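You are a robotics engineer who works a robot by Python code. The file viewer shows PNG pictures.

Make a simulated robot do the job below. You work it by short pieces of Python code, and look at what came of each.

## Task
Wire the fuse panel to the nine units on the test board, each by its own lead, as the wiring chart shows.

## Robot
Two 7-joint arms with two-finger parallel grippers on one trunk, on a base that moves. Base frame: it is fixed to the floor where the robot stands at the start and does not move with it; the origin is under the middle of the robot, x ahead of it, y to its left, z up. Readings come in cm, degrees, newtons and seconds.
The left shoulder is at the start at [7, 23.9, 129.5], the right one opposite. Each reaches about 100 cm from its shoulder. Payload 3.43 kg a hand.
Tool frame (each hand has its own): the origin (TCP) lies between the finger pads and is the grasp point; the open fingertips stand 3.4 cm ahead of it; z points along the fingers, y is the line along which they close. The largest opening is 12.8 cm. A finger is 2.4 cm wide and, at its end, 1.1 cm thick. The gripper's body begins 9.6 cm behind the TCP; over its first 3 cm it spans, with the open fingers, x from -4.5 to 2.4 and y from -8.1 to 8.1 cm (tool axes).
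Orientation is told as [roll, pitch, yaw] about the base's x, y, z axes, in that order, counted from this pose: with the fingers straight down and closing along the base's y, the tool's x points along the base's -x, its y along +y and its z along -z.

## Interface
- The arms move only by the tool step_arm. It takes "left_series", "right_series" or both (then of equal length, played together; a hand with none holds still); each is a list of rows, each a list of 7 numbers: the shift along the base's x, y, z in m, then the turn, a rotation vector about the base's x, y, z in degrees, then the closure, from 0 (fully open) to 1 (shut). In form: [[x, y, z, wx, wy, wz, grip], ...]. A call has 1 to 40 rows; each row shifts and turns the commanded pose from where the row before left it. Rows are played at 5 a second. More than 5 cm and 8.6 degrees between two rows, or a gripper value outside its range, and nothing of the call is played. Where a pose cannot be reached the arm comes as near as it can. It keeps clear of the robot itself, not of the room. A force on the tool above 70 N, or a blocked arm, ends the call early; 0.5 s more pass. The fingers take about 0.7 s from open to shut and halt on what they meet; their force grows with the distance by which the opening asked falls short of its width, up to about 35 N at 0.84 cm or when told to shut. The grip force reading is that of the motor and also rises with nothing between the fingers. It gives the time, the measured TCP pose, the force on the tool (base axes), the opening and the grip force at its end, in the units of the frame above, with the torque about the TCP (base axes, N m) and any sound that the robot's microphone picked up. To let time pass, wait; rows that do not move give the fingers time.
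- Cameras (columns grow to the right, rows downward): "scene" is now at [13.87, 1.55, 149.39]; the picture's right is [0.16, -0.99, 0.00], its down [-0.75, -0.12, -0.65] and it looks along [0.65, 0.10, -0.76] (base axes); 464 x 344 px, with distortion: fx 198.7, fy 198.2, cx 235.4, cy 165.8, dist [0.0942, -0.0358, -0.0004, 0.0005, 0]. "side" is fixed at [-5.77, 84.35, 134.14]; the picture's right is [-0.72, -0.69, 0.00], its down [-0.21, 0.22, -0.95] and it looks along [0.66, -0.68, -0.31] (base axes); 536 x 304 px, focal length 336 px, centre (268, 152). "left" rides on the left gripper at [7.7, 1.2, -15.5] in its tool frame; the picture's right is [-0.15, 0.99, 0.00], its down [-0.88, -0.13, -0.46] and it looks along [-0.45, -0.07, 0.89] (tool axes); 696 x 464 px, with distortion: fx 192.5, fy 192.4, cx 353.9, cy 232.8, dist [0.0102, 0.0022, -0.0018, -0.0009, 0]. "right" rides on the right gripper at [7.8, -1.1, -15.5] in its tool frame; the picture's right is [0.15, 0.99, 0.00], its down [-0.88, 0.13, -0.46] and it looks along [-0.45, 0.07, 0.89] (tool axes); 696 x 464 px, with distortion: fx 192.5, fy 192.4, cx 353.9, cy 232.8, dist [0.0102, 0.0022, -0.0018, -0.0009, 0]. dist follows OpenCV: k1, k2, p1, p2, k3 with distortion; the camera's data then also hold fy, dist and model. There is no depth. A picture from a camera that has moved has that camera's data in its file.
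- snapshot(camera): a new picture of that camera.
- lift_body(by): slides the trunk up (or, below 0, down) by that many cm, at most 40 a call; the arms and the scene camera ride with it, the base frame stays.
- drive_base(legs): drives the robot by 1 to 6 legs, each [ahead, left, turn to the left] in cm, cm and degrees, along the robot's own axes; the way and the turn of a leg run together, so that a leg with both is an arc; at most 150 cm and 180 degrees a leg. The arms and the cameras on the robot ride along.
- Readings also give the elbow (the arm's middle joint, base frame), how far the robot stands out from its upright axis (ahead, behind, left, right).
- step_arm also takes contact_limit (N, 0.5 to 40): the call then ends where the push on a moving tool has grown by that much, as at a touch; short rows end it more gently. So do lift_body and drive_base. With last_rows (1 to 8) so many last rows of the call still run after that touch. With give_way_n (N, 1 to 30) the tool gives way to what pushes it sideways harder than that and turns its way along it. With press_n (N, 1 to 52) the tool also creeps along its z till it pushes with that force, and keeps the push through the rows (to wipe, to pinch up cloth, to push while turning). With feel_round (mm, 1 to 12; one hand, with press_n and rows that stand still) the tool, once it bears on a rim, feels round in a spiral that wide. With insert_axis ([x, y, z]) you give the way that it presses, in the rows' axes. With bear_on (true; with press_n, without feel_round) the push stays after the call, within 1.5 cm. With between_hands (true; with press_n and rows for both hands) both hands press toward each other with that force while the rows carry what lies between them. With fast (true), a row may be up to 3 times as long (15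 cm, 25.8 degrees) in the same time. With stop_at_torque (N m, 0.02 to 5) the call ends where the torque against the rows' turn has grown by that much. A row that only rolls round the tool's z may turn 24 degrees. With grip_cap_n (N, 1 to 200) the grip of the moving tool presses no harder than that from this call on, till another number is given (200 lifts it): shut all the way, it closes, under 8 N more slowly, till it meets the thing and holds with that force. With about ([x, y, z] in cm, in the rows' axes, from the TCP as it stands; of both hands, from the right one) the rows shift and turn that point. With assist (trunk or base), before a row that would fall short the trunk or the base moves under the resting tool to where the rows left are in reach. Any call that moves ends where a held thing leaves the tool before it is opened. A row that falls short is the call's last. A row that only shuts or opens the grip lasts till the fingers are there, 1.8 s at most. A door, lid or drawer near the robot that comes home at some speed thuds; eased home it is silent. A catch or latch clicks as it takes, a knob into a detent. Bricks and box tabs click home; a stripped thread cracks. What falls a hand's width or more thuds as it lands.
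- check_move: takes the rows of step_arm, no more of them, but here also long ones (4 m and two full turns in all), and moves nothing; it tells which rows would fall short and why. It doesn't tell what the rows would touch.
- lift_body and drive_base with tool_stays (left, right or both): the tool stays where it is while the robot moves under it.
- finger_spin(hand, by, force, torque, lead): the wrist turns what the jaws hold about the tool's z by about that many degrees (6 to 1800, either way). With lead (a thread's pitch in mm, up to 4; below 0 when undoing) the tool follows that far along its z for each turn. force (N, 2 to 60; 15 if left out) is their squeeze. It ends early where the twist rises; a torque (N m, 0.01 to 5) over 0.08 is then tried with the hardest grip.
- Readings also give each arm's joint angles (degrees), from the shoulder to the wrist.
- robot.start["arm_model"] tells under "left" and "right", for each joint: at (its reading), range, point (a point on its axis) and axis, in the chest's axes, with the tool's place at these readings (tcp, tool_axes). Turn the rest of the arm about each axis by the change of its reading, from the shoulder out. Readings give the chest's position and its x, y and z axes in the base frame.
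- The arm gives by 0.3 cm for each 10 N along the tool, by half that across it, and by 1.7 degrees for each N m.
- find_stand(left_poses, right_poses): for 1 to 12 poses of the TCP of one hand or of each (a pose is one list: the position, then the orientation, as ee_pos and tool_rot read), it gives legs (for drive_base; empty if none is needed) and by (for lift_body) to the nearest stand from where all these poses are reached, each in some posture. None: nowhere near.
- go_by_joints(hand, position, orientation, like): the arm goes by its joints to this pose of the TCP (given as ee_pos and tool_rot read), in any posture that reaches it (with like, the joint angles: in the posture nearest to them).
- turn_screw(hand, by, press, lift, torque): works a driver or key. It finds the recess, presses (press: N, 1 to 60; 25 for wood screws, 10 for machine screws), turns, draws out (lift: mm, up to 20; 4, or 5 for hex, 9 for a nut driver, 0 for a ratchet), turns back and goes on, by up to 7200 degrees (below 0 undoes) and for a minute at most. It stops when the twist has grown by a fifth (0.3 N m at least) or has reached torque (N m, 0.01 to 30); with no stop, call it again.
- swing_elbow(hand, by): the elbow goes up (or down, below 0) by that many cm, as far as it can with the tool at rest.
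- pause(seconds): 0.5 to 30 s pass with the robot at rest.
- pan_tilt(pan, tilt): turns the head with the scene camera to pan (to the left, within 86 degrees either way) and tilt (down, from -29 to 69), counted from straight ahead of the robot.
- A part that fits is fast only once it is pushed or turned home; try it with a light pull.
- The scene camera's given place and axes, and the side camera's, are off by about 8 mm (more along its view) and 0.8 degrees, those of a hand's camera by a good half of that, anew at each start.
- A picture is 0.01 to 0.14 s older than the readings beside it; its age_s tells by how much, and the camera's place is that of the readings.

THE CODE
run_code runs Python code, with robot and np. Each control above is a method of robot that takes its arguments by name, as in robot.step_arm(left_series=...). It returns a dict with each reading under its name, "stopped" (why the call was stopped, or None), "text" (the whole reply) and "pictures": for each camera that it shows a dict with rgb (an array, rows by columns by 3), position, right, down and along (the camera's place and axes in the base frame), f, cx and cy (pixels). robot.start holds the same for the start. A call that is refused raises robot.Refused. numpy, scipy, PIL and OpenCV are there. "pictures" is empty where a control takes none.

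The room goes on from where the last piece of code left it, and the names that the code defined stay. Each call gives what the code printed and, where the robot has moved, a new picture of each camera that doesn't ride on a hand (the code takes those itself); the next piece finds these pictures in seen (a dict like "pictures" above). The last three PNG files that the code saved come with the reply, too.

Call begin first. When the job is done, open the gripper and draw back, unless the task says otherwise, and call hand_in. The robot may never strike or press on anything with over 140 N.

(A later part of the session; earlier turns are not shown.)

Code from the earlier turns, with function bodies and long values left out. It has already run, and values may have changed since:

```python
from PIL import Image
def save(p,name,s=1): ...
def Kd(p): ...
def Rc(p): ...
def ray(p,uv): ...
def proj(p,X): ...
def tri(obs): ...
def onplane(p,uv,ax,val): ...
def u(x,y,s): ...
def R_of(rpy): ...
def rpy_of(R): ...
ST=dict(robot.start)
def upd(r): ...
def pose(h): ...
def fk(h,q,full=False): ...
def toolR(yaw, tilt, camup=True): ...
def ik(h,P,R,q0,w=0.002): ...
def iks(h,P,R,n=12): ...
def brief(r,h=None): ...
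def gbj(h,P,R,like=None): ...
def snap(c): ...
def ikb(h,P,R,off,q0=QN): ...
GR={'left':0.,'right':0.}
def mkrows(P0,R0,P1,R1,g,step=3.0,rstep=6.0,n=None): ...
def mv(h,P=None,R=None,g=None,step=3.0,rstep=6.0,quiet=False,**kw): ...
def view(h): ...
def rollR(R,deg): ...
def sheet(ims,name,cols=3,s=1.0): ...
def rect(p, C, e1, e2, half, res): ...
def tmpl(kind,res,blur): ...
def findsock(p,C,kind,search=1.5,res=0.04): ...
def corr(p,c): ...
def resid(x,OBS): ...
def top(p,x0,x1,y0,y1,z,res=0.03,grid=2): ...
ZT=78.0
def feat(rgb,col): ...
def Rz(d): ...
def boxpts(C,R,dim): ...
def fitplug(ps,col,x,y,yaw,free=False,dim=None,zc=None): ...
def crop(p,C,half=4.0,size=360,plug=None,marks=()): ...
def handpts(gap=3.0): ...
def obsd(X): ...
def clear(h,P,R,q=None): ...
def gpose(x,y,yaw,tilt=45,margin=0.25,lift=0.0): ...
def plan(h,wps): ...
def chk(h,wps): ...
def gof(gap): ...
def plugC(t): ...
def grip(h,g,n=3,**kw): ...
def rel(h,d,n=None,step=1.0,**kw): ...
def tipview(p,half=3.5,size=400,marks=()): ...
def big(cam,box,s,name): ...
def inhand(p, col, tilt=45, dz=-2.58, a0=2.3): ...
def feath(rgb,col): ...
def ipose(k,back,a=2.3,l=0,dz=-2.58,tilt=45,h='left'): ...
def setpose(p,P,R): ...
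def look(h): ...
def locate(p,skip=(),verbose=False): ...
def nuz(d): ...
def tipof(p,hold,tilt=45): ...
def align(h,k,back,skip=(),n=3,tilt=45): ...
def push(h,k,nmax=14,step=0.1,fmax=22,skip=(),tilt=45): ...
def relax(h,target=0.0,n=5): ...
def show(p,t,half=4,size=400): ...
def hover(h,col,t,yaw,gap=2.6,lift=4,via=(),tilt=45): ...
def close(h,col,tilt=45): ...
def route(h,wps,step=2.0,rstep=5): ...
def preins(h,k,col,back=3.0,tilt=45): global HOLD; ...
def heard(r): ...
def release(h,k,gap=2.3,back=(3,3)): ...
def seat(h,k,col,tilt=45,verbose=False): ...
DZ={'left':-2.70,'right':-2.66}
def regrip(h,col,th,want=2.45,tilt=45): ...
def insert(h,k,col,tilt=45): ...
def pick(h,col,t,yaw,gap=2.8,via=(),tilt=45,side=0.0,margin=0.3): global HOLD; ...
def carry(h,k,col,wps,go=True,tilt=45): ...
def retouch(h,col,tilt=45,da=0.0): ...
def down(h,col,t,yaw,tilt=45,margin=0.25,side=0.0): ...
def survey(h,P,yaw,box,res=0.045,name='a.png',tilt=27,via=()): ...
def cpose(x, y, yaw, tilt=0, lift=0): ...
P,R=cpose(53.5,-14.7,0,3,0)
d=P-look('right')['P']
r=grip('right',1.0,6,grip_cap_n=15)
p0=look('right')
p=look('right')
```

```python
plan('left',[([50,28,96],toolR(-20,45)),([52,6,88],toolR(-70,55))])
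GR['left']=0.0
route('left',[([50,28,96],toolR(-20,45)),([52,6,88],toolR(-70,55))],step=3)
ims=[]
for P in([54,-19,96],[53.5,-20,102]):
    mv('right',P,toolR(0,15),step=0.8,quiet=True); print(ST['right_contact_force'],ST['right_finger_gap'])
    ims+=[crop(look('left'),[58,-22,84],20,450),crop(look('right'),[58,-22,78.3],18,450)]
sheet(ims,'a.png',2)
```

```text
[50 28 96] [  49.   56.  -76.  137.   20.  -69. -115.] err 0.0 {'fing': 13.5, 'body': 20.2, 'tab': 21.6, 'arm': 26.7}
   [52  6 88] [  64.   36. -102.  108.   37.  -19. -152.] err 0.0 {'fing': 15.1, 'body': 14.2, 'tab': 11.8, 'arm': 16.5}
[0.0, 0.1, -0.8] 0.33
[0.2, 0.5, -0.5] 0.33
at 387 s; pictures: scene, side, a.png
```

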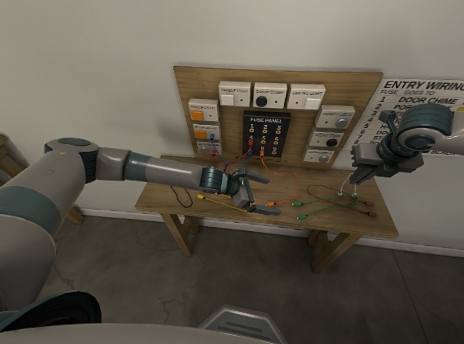

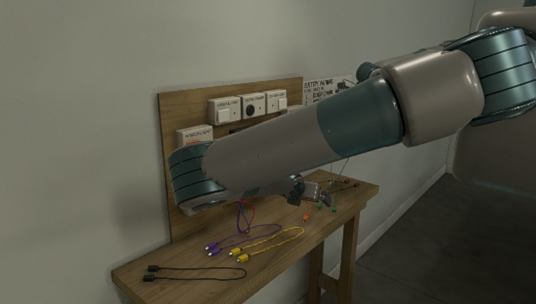

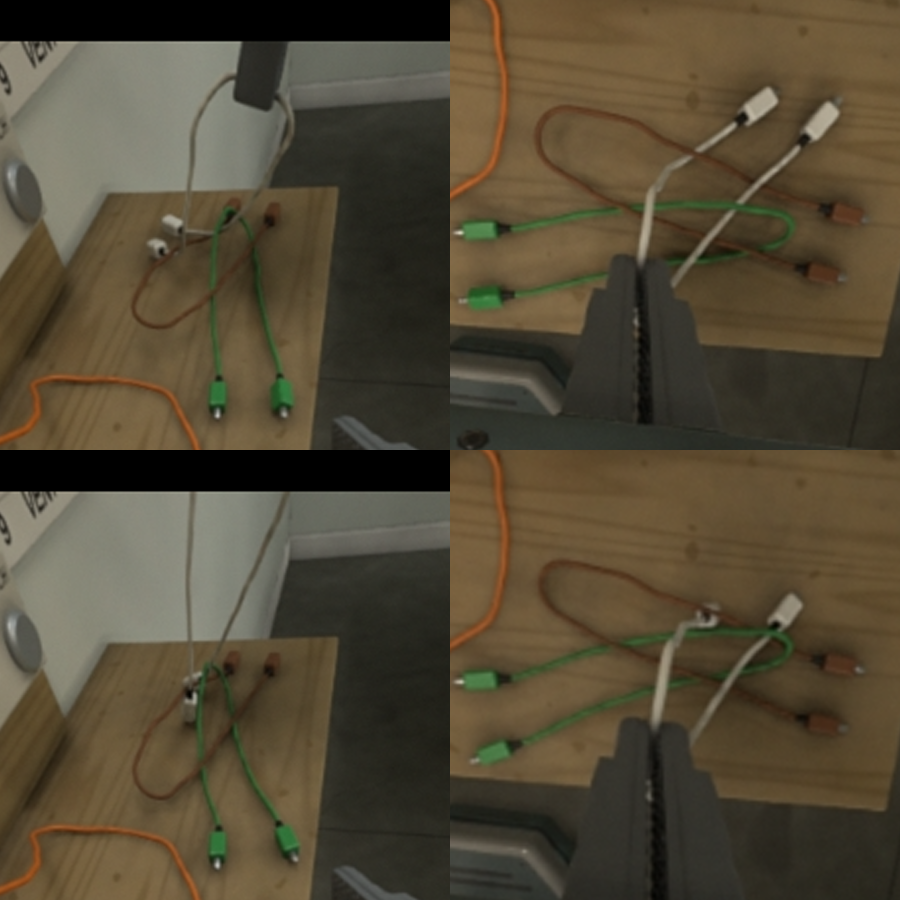

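```python
ims=[]
for P in([53,-21,105],[52.5,-22,108.5]):
    mv('right',P,toolR(0,15),step=0.5,quiet=True); robot.pause(seconds=0.6); print(ST['right_contact_force'],ST['right_finger_gap'])
    ims+=[crop(look('left'),[58,-24,82],13,450),crop(look('right'),[58,-24,78.3],16,450)]
sheet(ims,'a.png',2)
```

```text
[0.6, -0.6, -0.5] 0.33
[0.0, -0.2, -0.9] 0.33
at 393 s; pictures: scene, side, a.png
```

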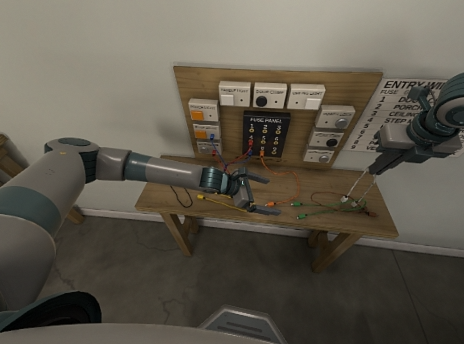

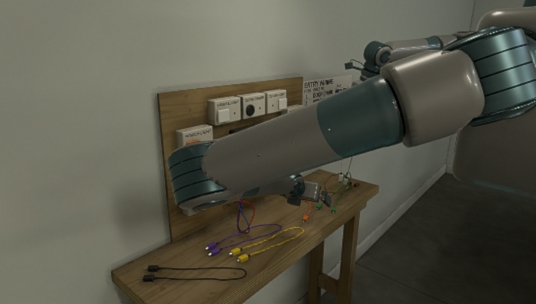

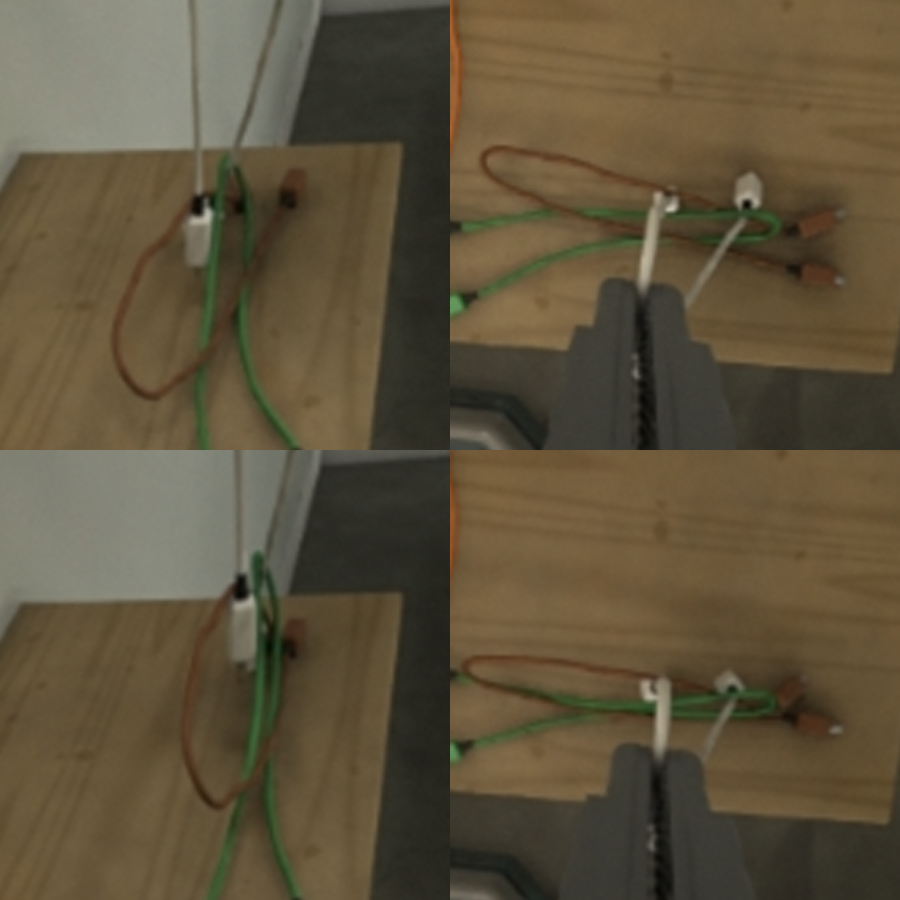

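```python
plan('left',[([50,-8,85],toolR(-65,70))])
mv('left',[50,-8,85],toolR(-65,70),step=2)
p=look('left'); sheet([crop(p,[56,-25,83],9,600),crop(look('right'),[55,-26,81],9,600)],'a.png',2)
print(clear('left',*pose('left'),ST['left_joint angles']))
```

```text
[50 -8 85] [  38.   21.  -80.   98.   11.  -19. -148.] err 0.0 {'fing': 16.6, 'body': 15.0, 'tab': 6.1, 'arm': 8.8}
left pos [50.01, -7.94, 84.8] rot [0.1, 69.9, 115.2] F [-0.1, 0.5, -0.3] gap 12.8 gf 0.1 q [  38.   21.  -81.   99.    9.  -20. -145.] elb [29.93, 44.22, 97.62]
   err [ 0.01  0.06 -0.2 ] 0.1
{'fing': 17.5, 'body': 18.4, 'tab': 5.9, 'arm': 8.9}
at 395 s; pictures: scene, side, a.png
```

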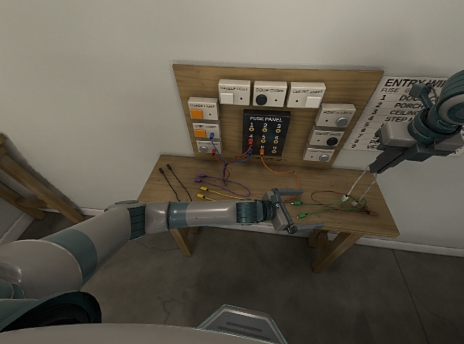

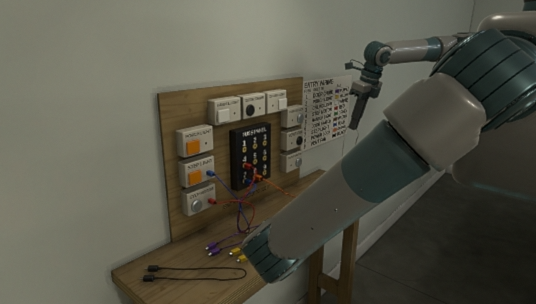

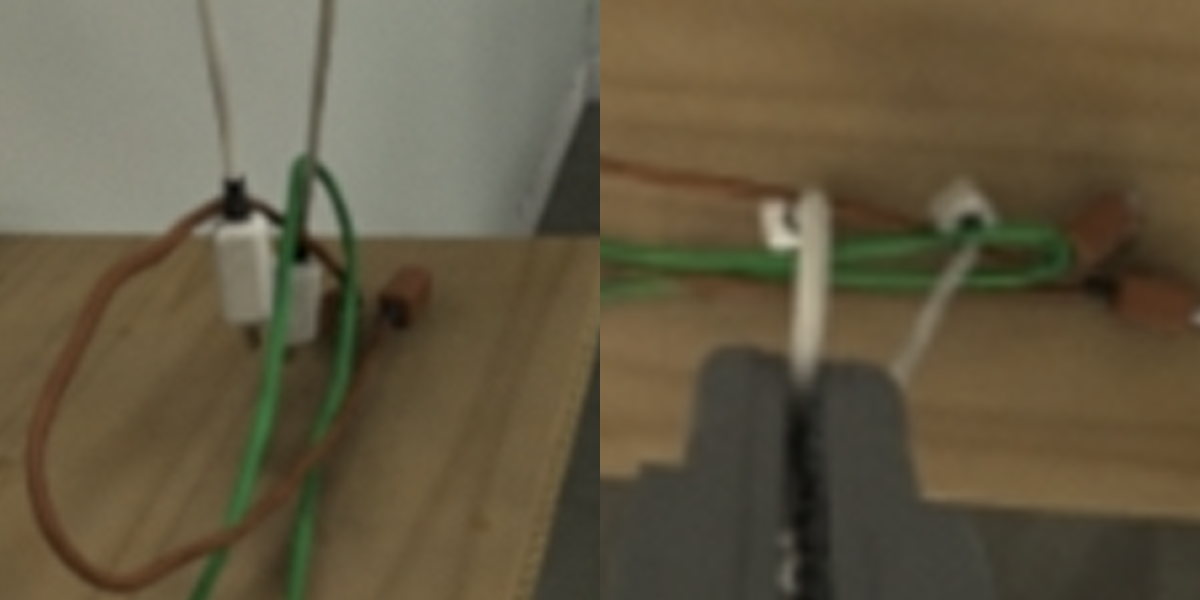

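```python
ims=[]
for P in([48.5,-22,108],[48,-21,111]):
    mv('right',P,toolR(0,15),step=2,quiet=True); robot.pause(seconds=1.5); print(ST['right_contact_force'],ST['right_finger_gap'])
    ims+=[crop(look('left'),[54,-25,83],11,450),crop(look('right'),[54,-24,80],15,450)]
sheet(ims,'a.png',2)
```

```text
[0.0, 0.0, -0.1] 0.33
[-0.7, 1.1, -0.4] 0.33
at 400 s; pictures: scene, side, a.png
```

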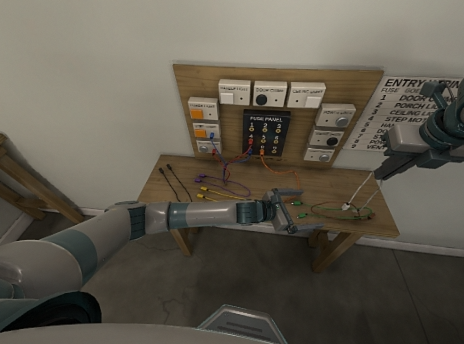

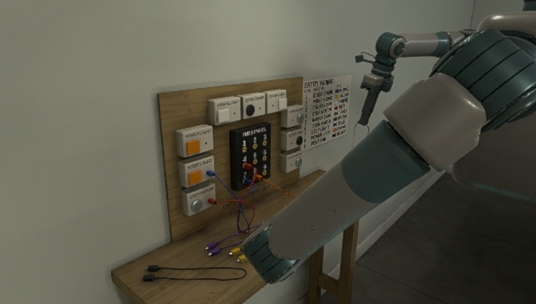

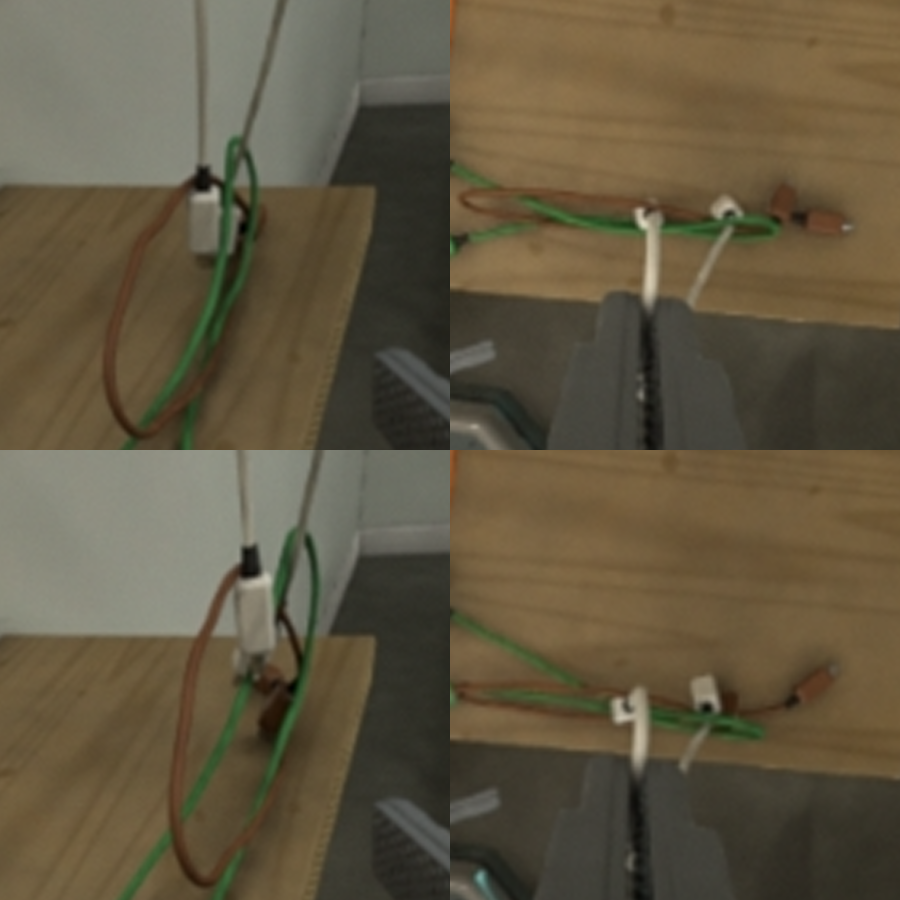

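```python
mv('right',[58,-21,110],toolR(0,20),step=1,quiet=True); robot.pause(seconds=1.0)
mv('left',[48,-7,88],toolR(-55,60),step=2,quiet=True)
pl=look('left'); pr=look('right')
sheet([crop(pl,[58,-21,82],15,650),crop(pr,[58,-21,80],19,650)],'a.png',2)
```

```text
at 405 s; pictures: scene, side, a.png
```

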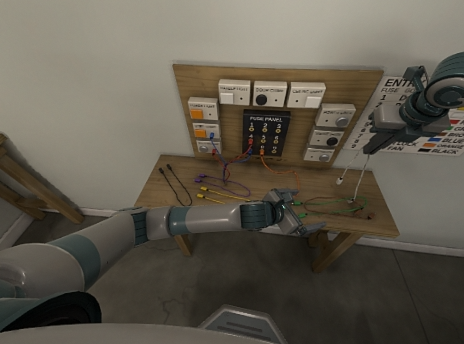

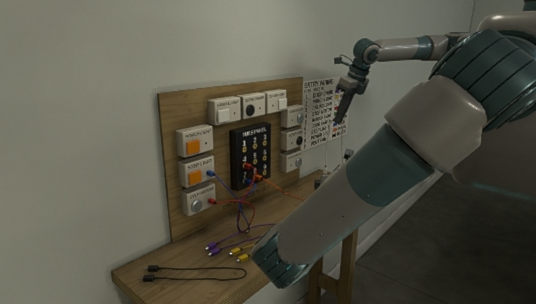

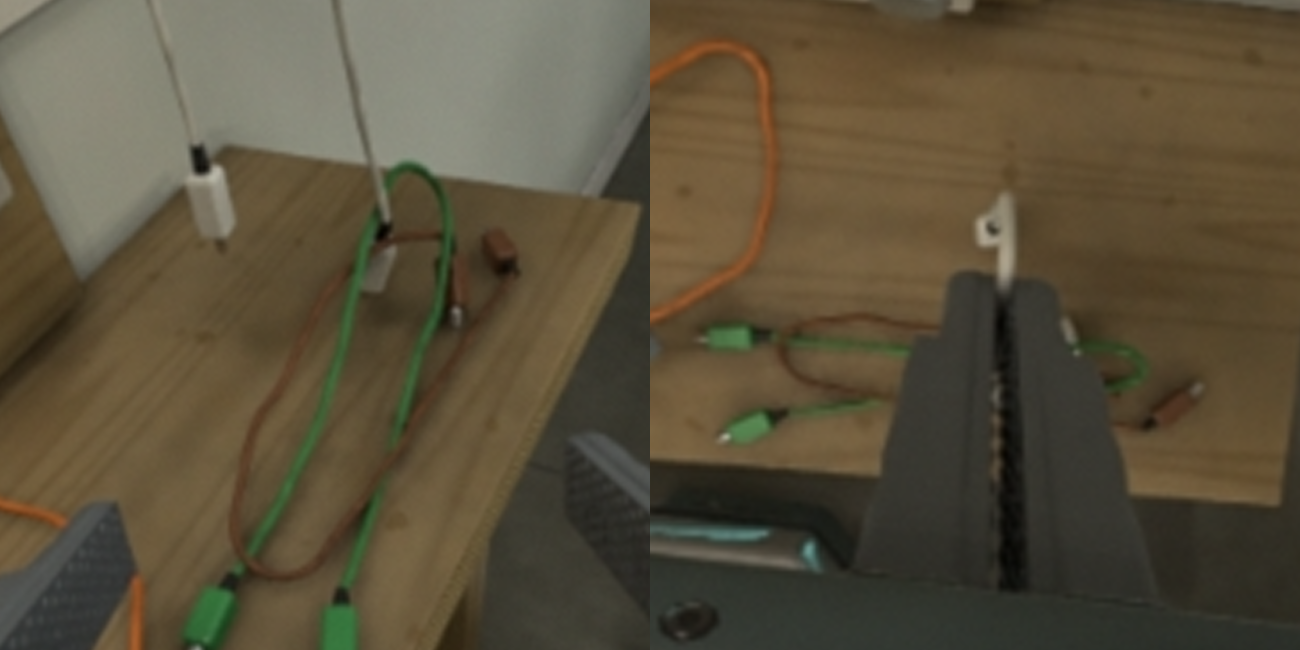

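```python
def jig(h,d,n=4,fast=False):
    d=np.array(d,float)/100; g=GR[h]; rows=[]
    for i in range(n): rows+=[[*d,0,0,0,g],[*(-d),0,0,0,g]] if not fast else [[*d,0,0,0,g],[0,0,0,0,0,0,g],[*(-d),0,0,0,g],[0,0,0,0,0,0,g]]
    return upd(robot.step_arm(**{h+'_series':[[float(v) for v in r] for r in rows]}))
ims=[]
mv('right',[61,-22,109],toolR(0,30),step=1,quiet=True)
jig('right',[0,0,3.0],4); robot.pause(seconds=1.0); ims.append(crop(look('left'),[58,-23,82],13,500))
jig('right',[-3,0,0],3,True); robot.pause(seconds=1.5); ims.append(crop(look('left'),[58,-23,82],13,500))
sheet(ims,'a.png',2); print(ST['right_finger_gap'])
```

```text
0.33
at 415 s; pictures: scene, side, a.png
```

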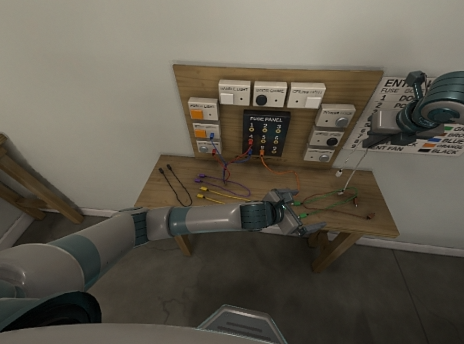

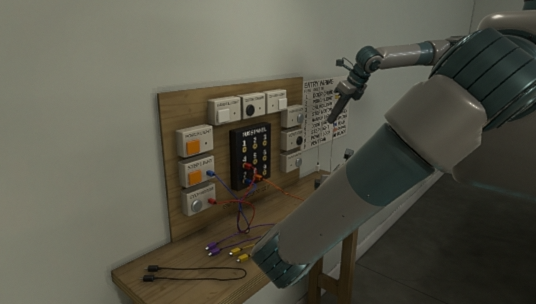

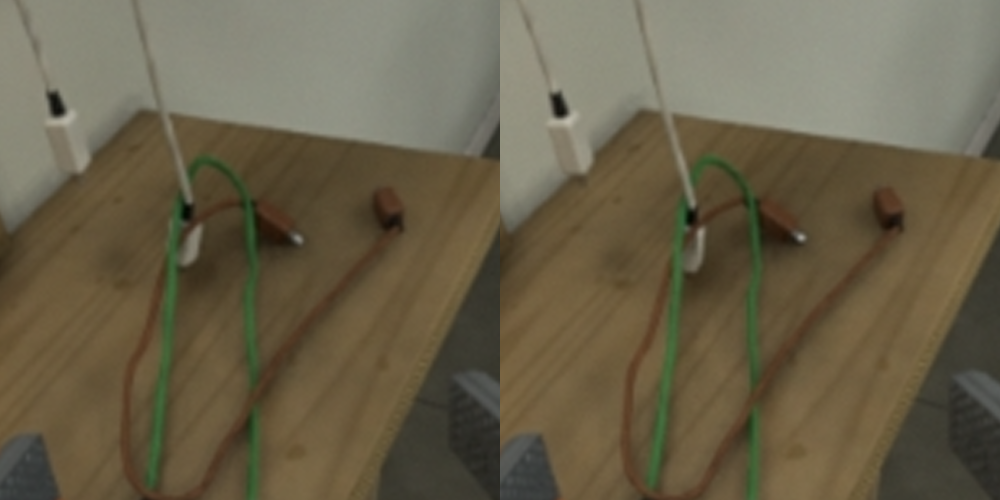

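```python
ims=[]
for P in([61,-24,106],[61,-29,103.5],[61,-33,100.5]):
    mv('right',P,toolR(0,30),step=0.7,quiet=True); robot.pause(seconds=0.5); ims.append(crop(look('left'),[58,-26,80],11,450))
ims.append(crop(look('right'),[59,-27,79],14,450))
sheet(ims,'a.png',2); print(ST['right_finger_gap'])
```

```text
0.33
at 423 s; pictures: scene, side, a.png
```

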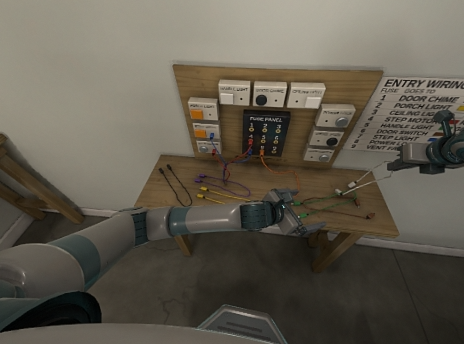

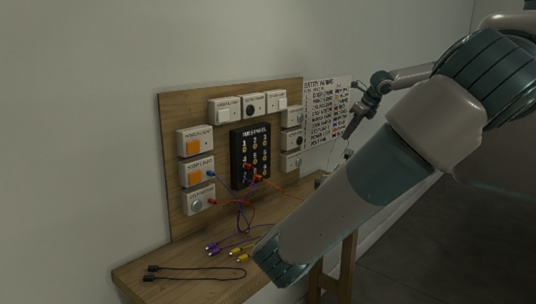

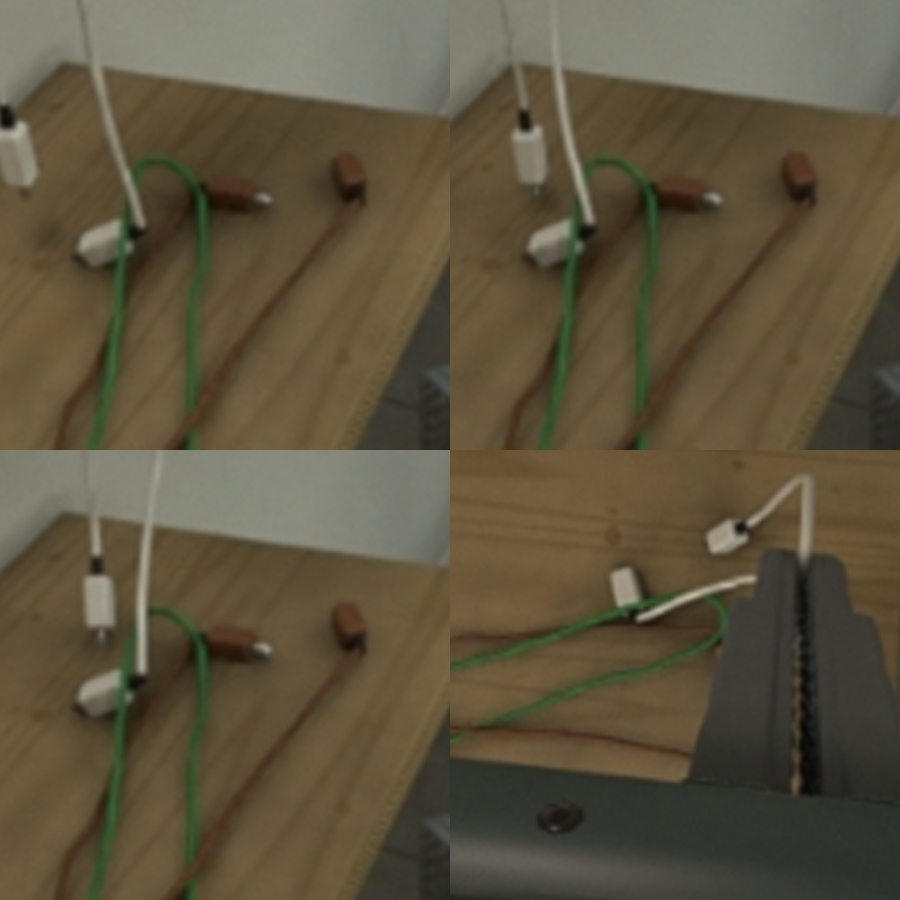

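```python
pr=look('right'); pl=look('left')
sheet([top(pr,48,70,-34,-2,78.5,0.04),top(pl,48,70,-34,-2,78.5,0.04)],'a.png',2)
```

```text
at 423 s; pictures: a.png
```

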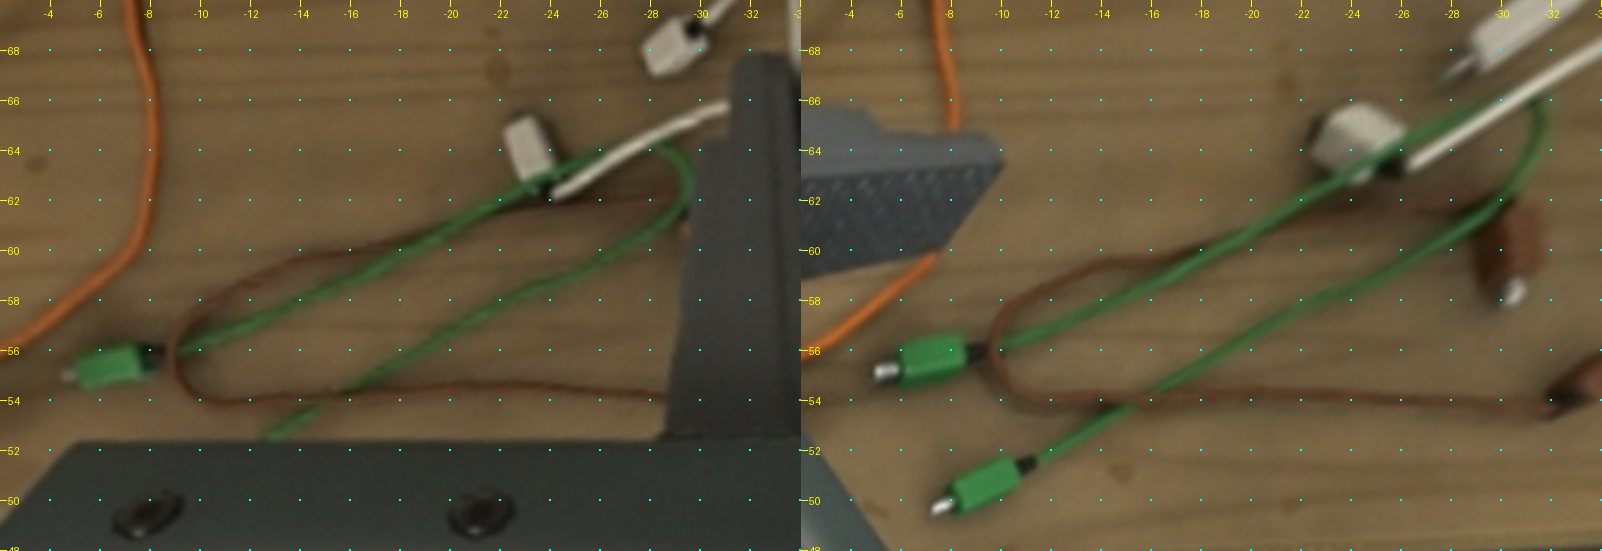

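```python
plan('left',[([54,-12,89],toolR(-60,40)),cpose(61.2,-20.0,-63,30,3),cpose(61.2,-20.0,-63,30,0.5),cpose(65,-19,-45,30,2.5)])
GR['left']=gof(2.0)
route('left',[([54,-12,89],toolR(-60,40)),cpose(61.2,-19.8,-63,30,2.5)])
pl=look('left'); pr=look('right')
sheet([top(pl,54,70,-30,-12,79.0,0.03,1),top(pr,54,70,-30,-12,79.0,0.03,1)],'a.png',2)
```

```text
[ 54 -12  89] [  54.    8.  -80.   95.   39.  -59. -154.] err 0.0 {'fing': 13.8, 'body': 13.8, 'tab': 11.9, 'arm': 16.7}
   [ 60.9 -19.4  84.5] [  67.  -10.  -94.   59.   64.  -49. -169.] err 0.0 {'fing': 8.0, 'body': 5.2, 'tab': 12.6, 'arm': 8.9}
   [ 60.9 -19.4  82. ] [  68.  -11. -101.   55.   69.  -43. -169.] err 0.0 {'fing': 8.0, 'body': 5.2, 'tab': 10.1, 'arm': 8.9}
   [ 64.5 -18.5  84. ] [  69.  -13. -101.   53.   60.  -47. -146.] err 0.0 {'fing': 4.8, 'body': 3.3, 'tab': 10.4, 'arm': 8.2}
at 427 s; pictures: scene, side, a.png
```

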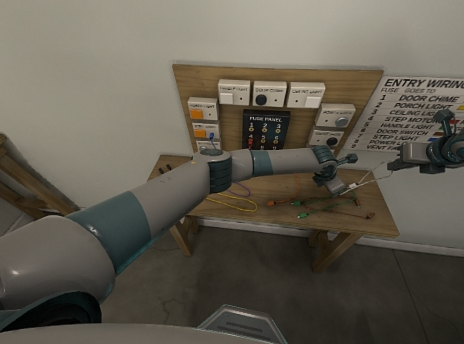

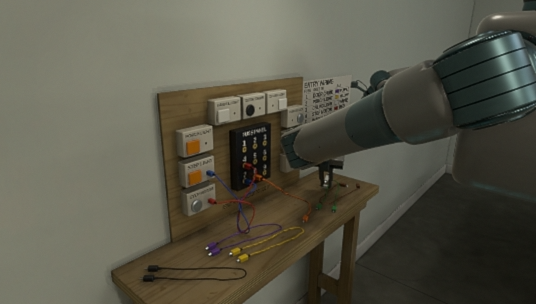

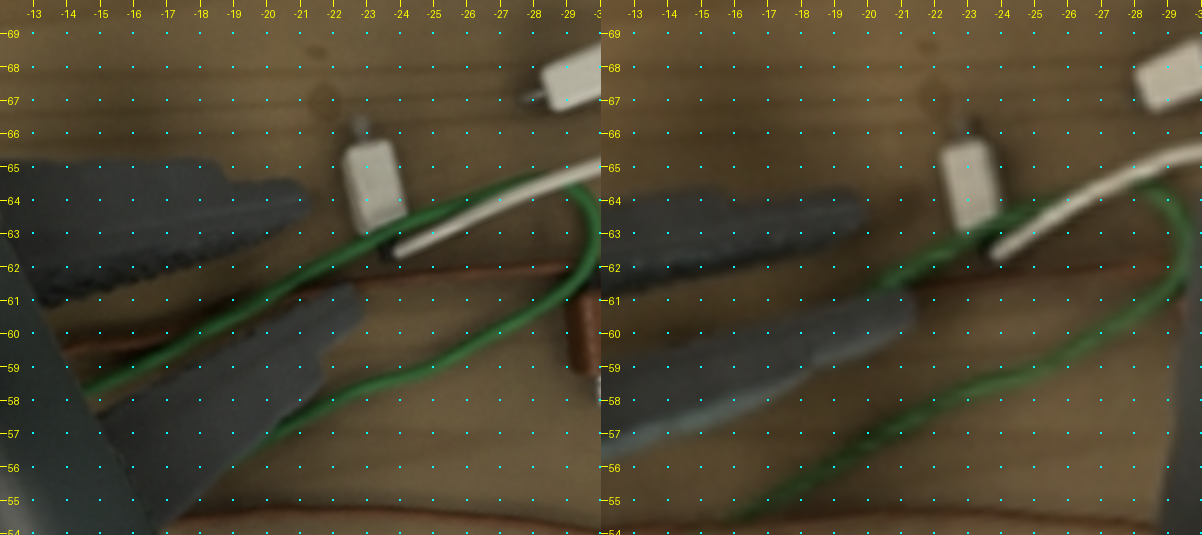

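```python
mv('left',*cpose(61.15,-19.9,-63,30,0.4),step=0.7)
r=grip('left',1.0,6,grip_cap_n=15); brief(r,'left'); ims=[crop(look('left'),[62,-22,79],8,450)]
if r['left_finger_gap']>0.2:
    route('left',[cpose(61.6,-19.7,-60,30,2.4),cpose(65.2,-19.2,-45,30,2.6)],step=0.8,rstep=3)
    ims+=[crop(look('left'),[63,-22,79],9,450),crop(look('right'),[63,-22,79],11,450)]
sheet(ims,'a.png',3)
```

```text
left pos [60.97, -19.5, 81.95] rot [0.0, 29.7, 116.8] F [0.3, -0.7, -0.5] gap 1.94 gf 0.0 q [  62.  -11.  -89.   56.   60.  -50. -173.] elb [40.9, 20.65, 109.99]
   err [ 0.12 -0.19  0.01] 0.4
left pos [60.79, -19.34, 81.9] rot [0.1, 30.1, 117.4] F [-0.1, -0.5, 0.1] gap 0.32 gf 14.4 q [  62.  -10.  -89.   57.   59.  -50. -171.] elb [40.68, 21.35, 110.04]
at 433 s; pictures: scene, side, a.png
```

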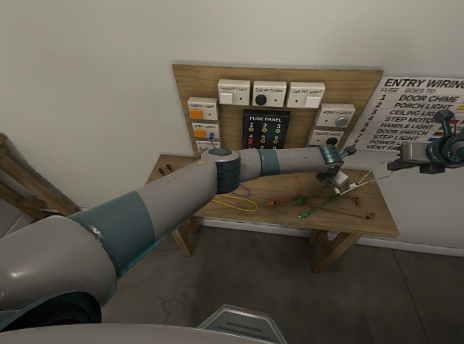

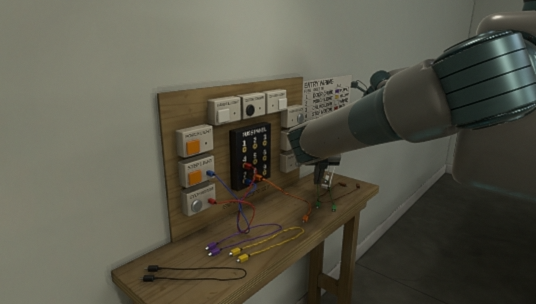

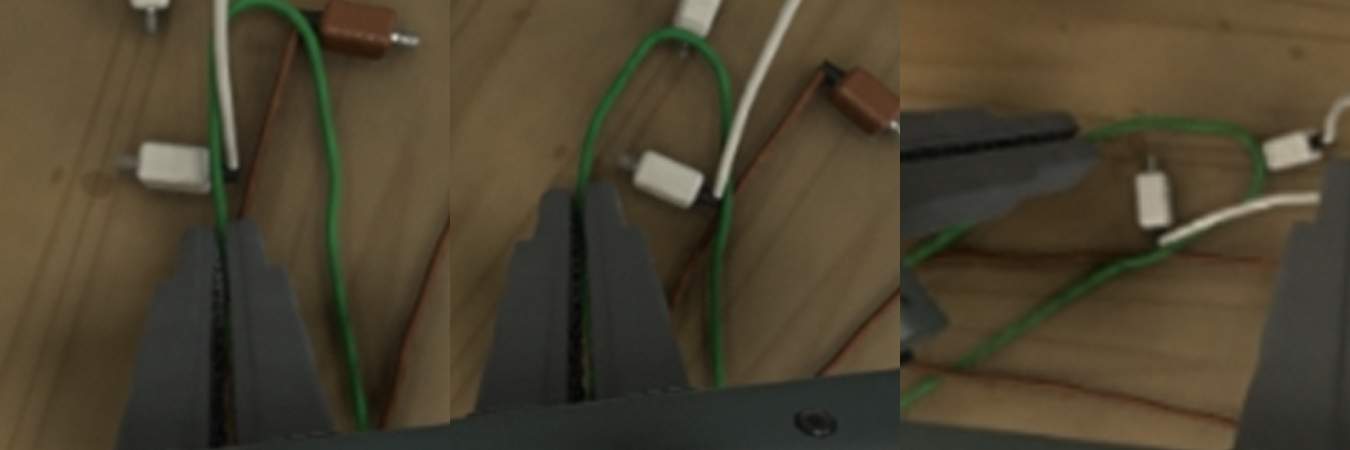

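```python
mv('left',*cpose(65.4,-19.4,-45,30,0.25),step=0.8,quiet=True)
grip('left',gof(2.5),3); ims=[crop(look('left'),[63,-22,79],9,450)]
route('left',[cpose(64,-18,-45,30,4),([52,-7,88],toolR(-55,55))])
route('right',[([61.5,-26,102],toolR(0,30))],step=0.8); ims.append(crop(look('left'),[63,-24,81],11,450))
route('right',[([61.5,-23,113],toolR(0,30))],step=0.6); robot.pause(seconds=1); ims.append(crop(look('left'),[62,-23,82],14,450))
sheet(ims,'a.png',3)
```

```text
at 447 s; pictures: scene, side, a.png
```

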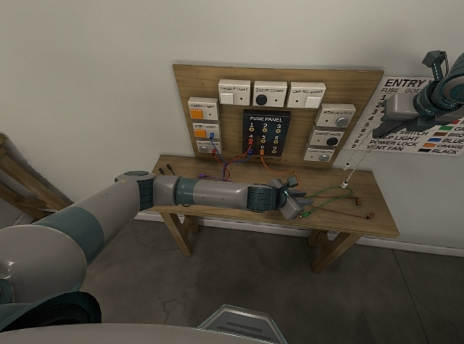

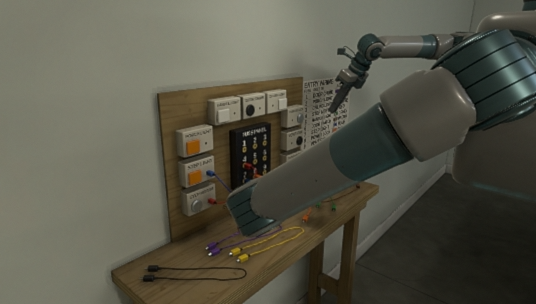

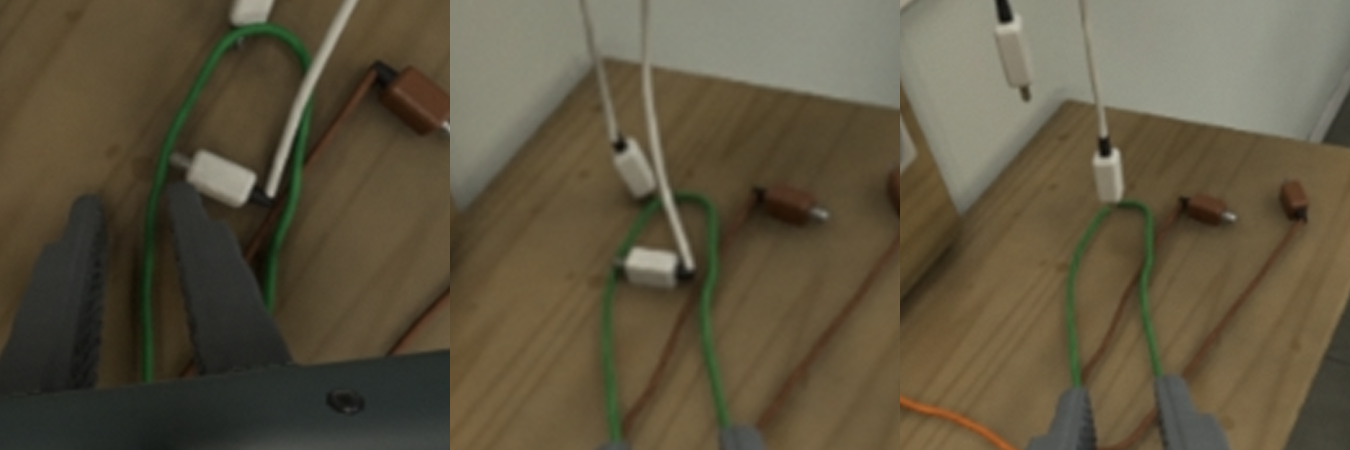

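```python
route('right',[([65,-34,112],toolR(0,35))],step=1.0); robot.pause(seconds=2.5)
pl=look('left'); pr=look('right')
sheet([crop(pl,[66,-32,84],14,500),crop(pr,[66,-33,80],14,500)],'a.png',2); print(clear('right',*pose('right'),ST['right_joint angles']))
```

```text
{'fing': 10.1, 'body': 13.0, 'tab': 39.3, 'arm': 20.2}
at 452 s; pictures: scene, side, a.png
```

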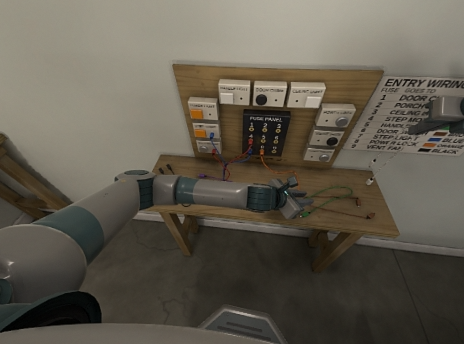

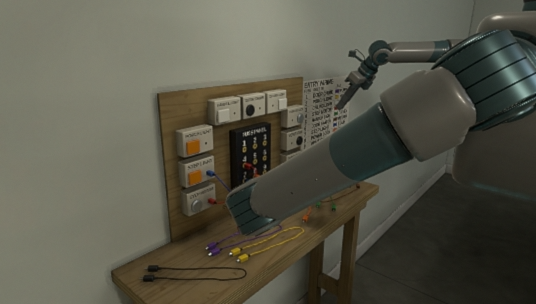

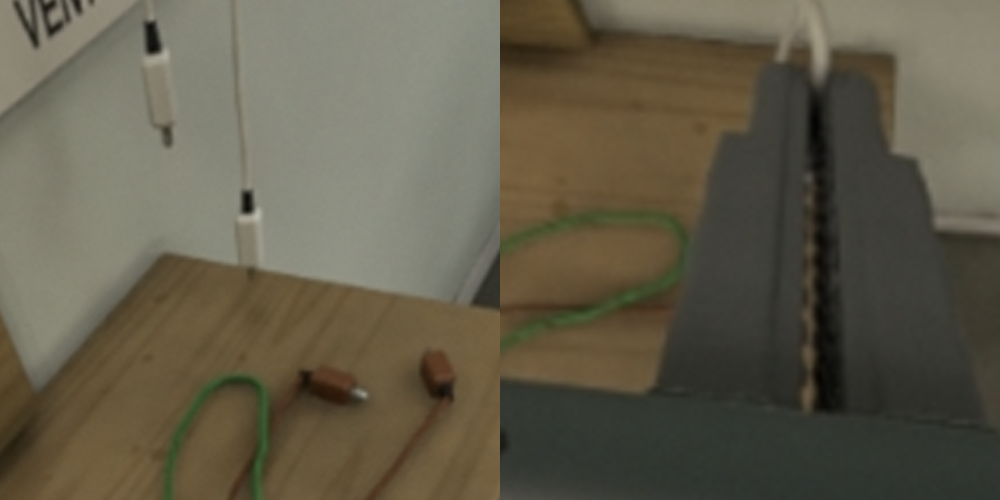

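```python
def uncrop(p,C,half,size,xy):
    c=proj(p,C); w=half*192/max(3,(np.array(C)-p['position'])@p['along']); s=size/(2*w); return c+(np.array(xy)-size/2)/s
for xy,yy in(((250,277),-35.5),((168,146),-33.5)): print(onplane(pl,uncrop(pl,[66,-32,84],14,500,xy),1,yy))
mv('left',[50,4,92],toolR(-60,55),quiet=True)
ims=[]
for P in([65.5,-34,108],[65,-31,103],[64,-27,97]):
    mv('right',P,toolR(0,35),step=0.7,quiet=True); robot.pause(seconds=0.5); ims.append(crop(look('left'),[67,-32,82],12,420))
sheet(ims,'a.png',3)
```

```text
[ 68.3  -35.5   80.35]
[ 71.66 -33.5   87.34]
at 462 s; pictures: scene, side, a.png
```

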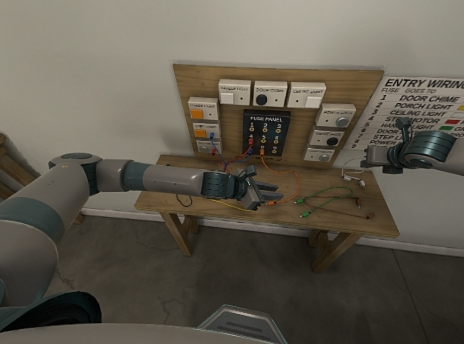

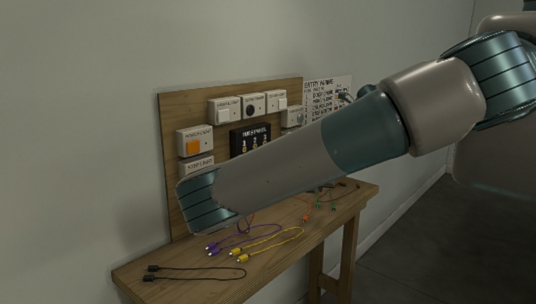

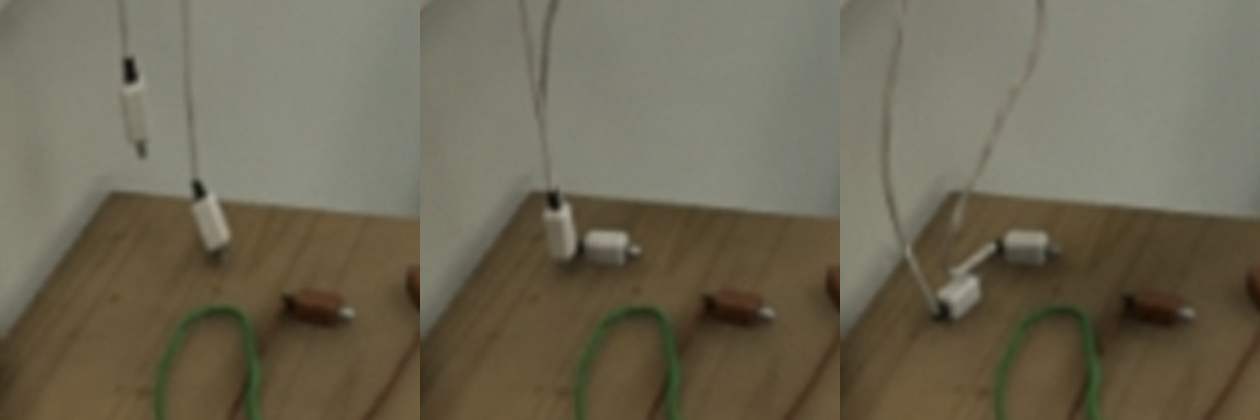

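```python
mv('left',[50,16,95],toolR(-40,50),quiet=True)
plan('right',[([64,-20,91],toolR(0,40)),cpose(66.5,-13,0,45,2.5),cpose(66.5,-13,0,45,0.4)])
route('right',[([64,-20,91],toolR(0,40)),cpose(66.5,-13,0,45,2.5)],step=0.8)
p=look('right'); sheet([crop(p,[67,-20,78.3],20,600),crop(look('left'),[66,-22,80],18,600)],'a.png',2)
```

```text
[ 64 -20  91] [  74.   51. -101.  111.   29.  -60.  -98.] err 0.0 {'fing': 4.7, 'body': 8.3, 'tab': 17.5, 'arm': 15.3}
   [ 64.9 -13.   83.8] [  64.   40. -101.  103.   14.  -62.  -88.] err 0.0 {'fing': 3.7, 'body': 9.4, 'tab': 9.4, 'arm': 15.4}
   [ 64.9 -13.   81.7] [  63.   39. -101.  101.   12.  -60.  -87.] err 0.0 {'fing': 4.5, 'body': 9.6, 'tab': 7.3, 'arm': 13.3}
at 471 s; pictures: scene, side, a.png
```

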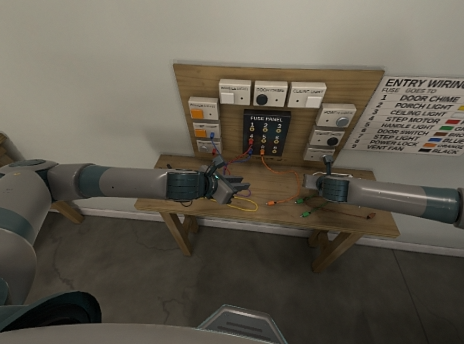

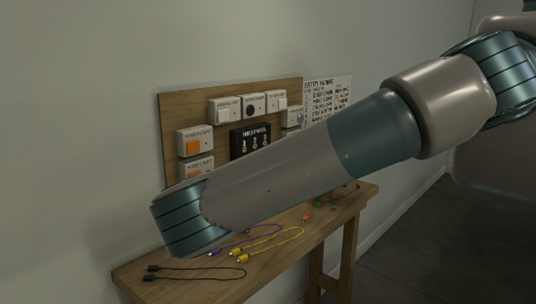

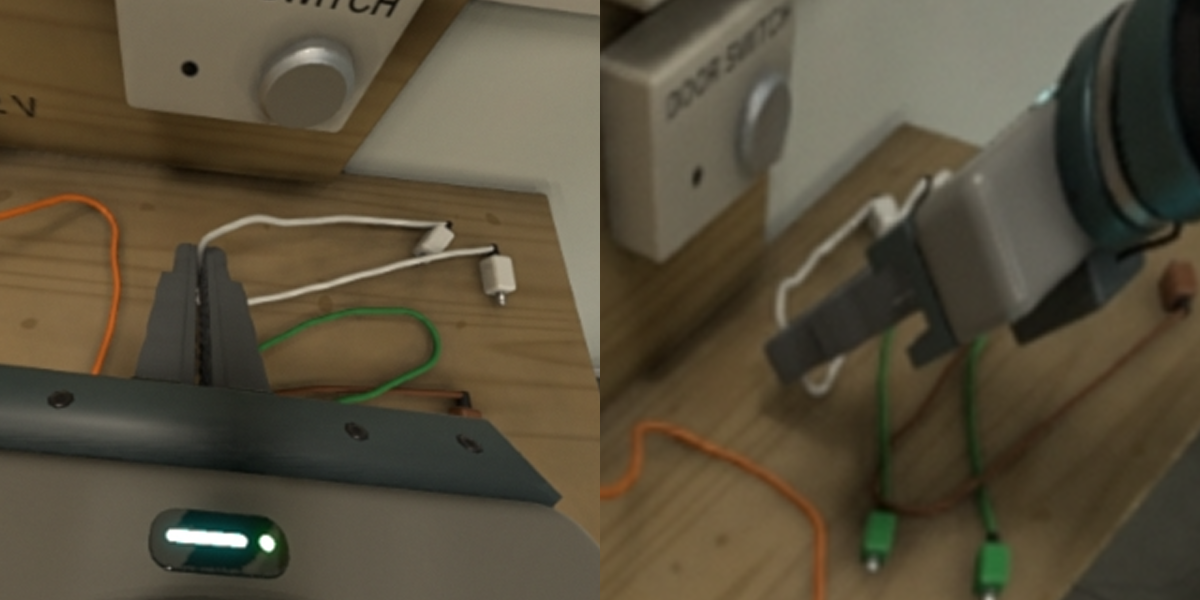

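```python
mv('right',*cpose(66.5,-13,0,45,0.5),step=0.7,quiet=True)
grip('right',gof(2.5),3); rel('right',[-1,0,4])
grip('right',gof(2.5),1,grip_cap_n=200); grip('left',gof(2.5),1,grip_cap_n=200)
mv('left',[52,40,100],toolR(0,45),quiet=True)
p=survey('right',[45,-19,88],0,(45,78,-42,8),0.04)
```

```text
at 480 s; pictures: scene, side, a.png
```

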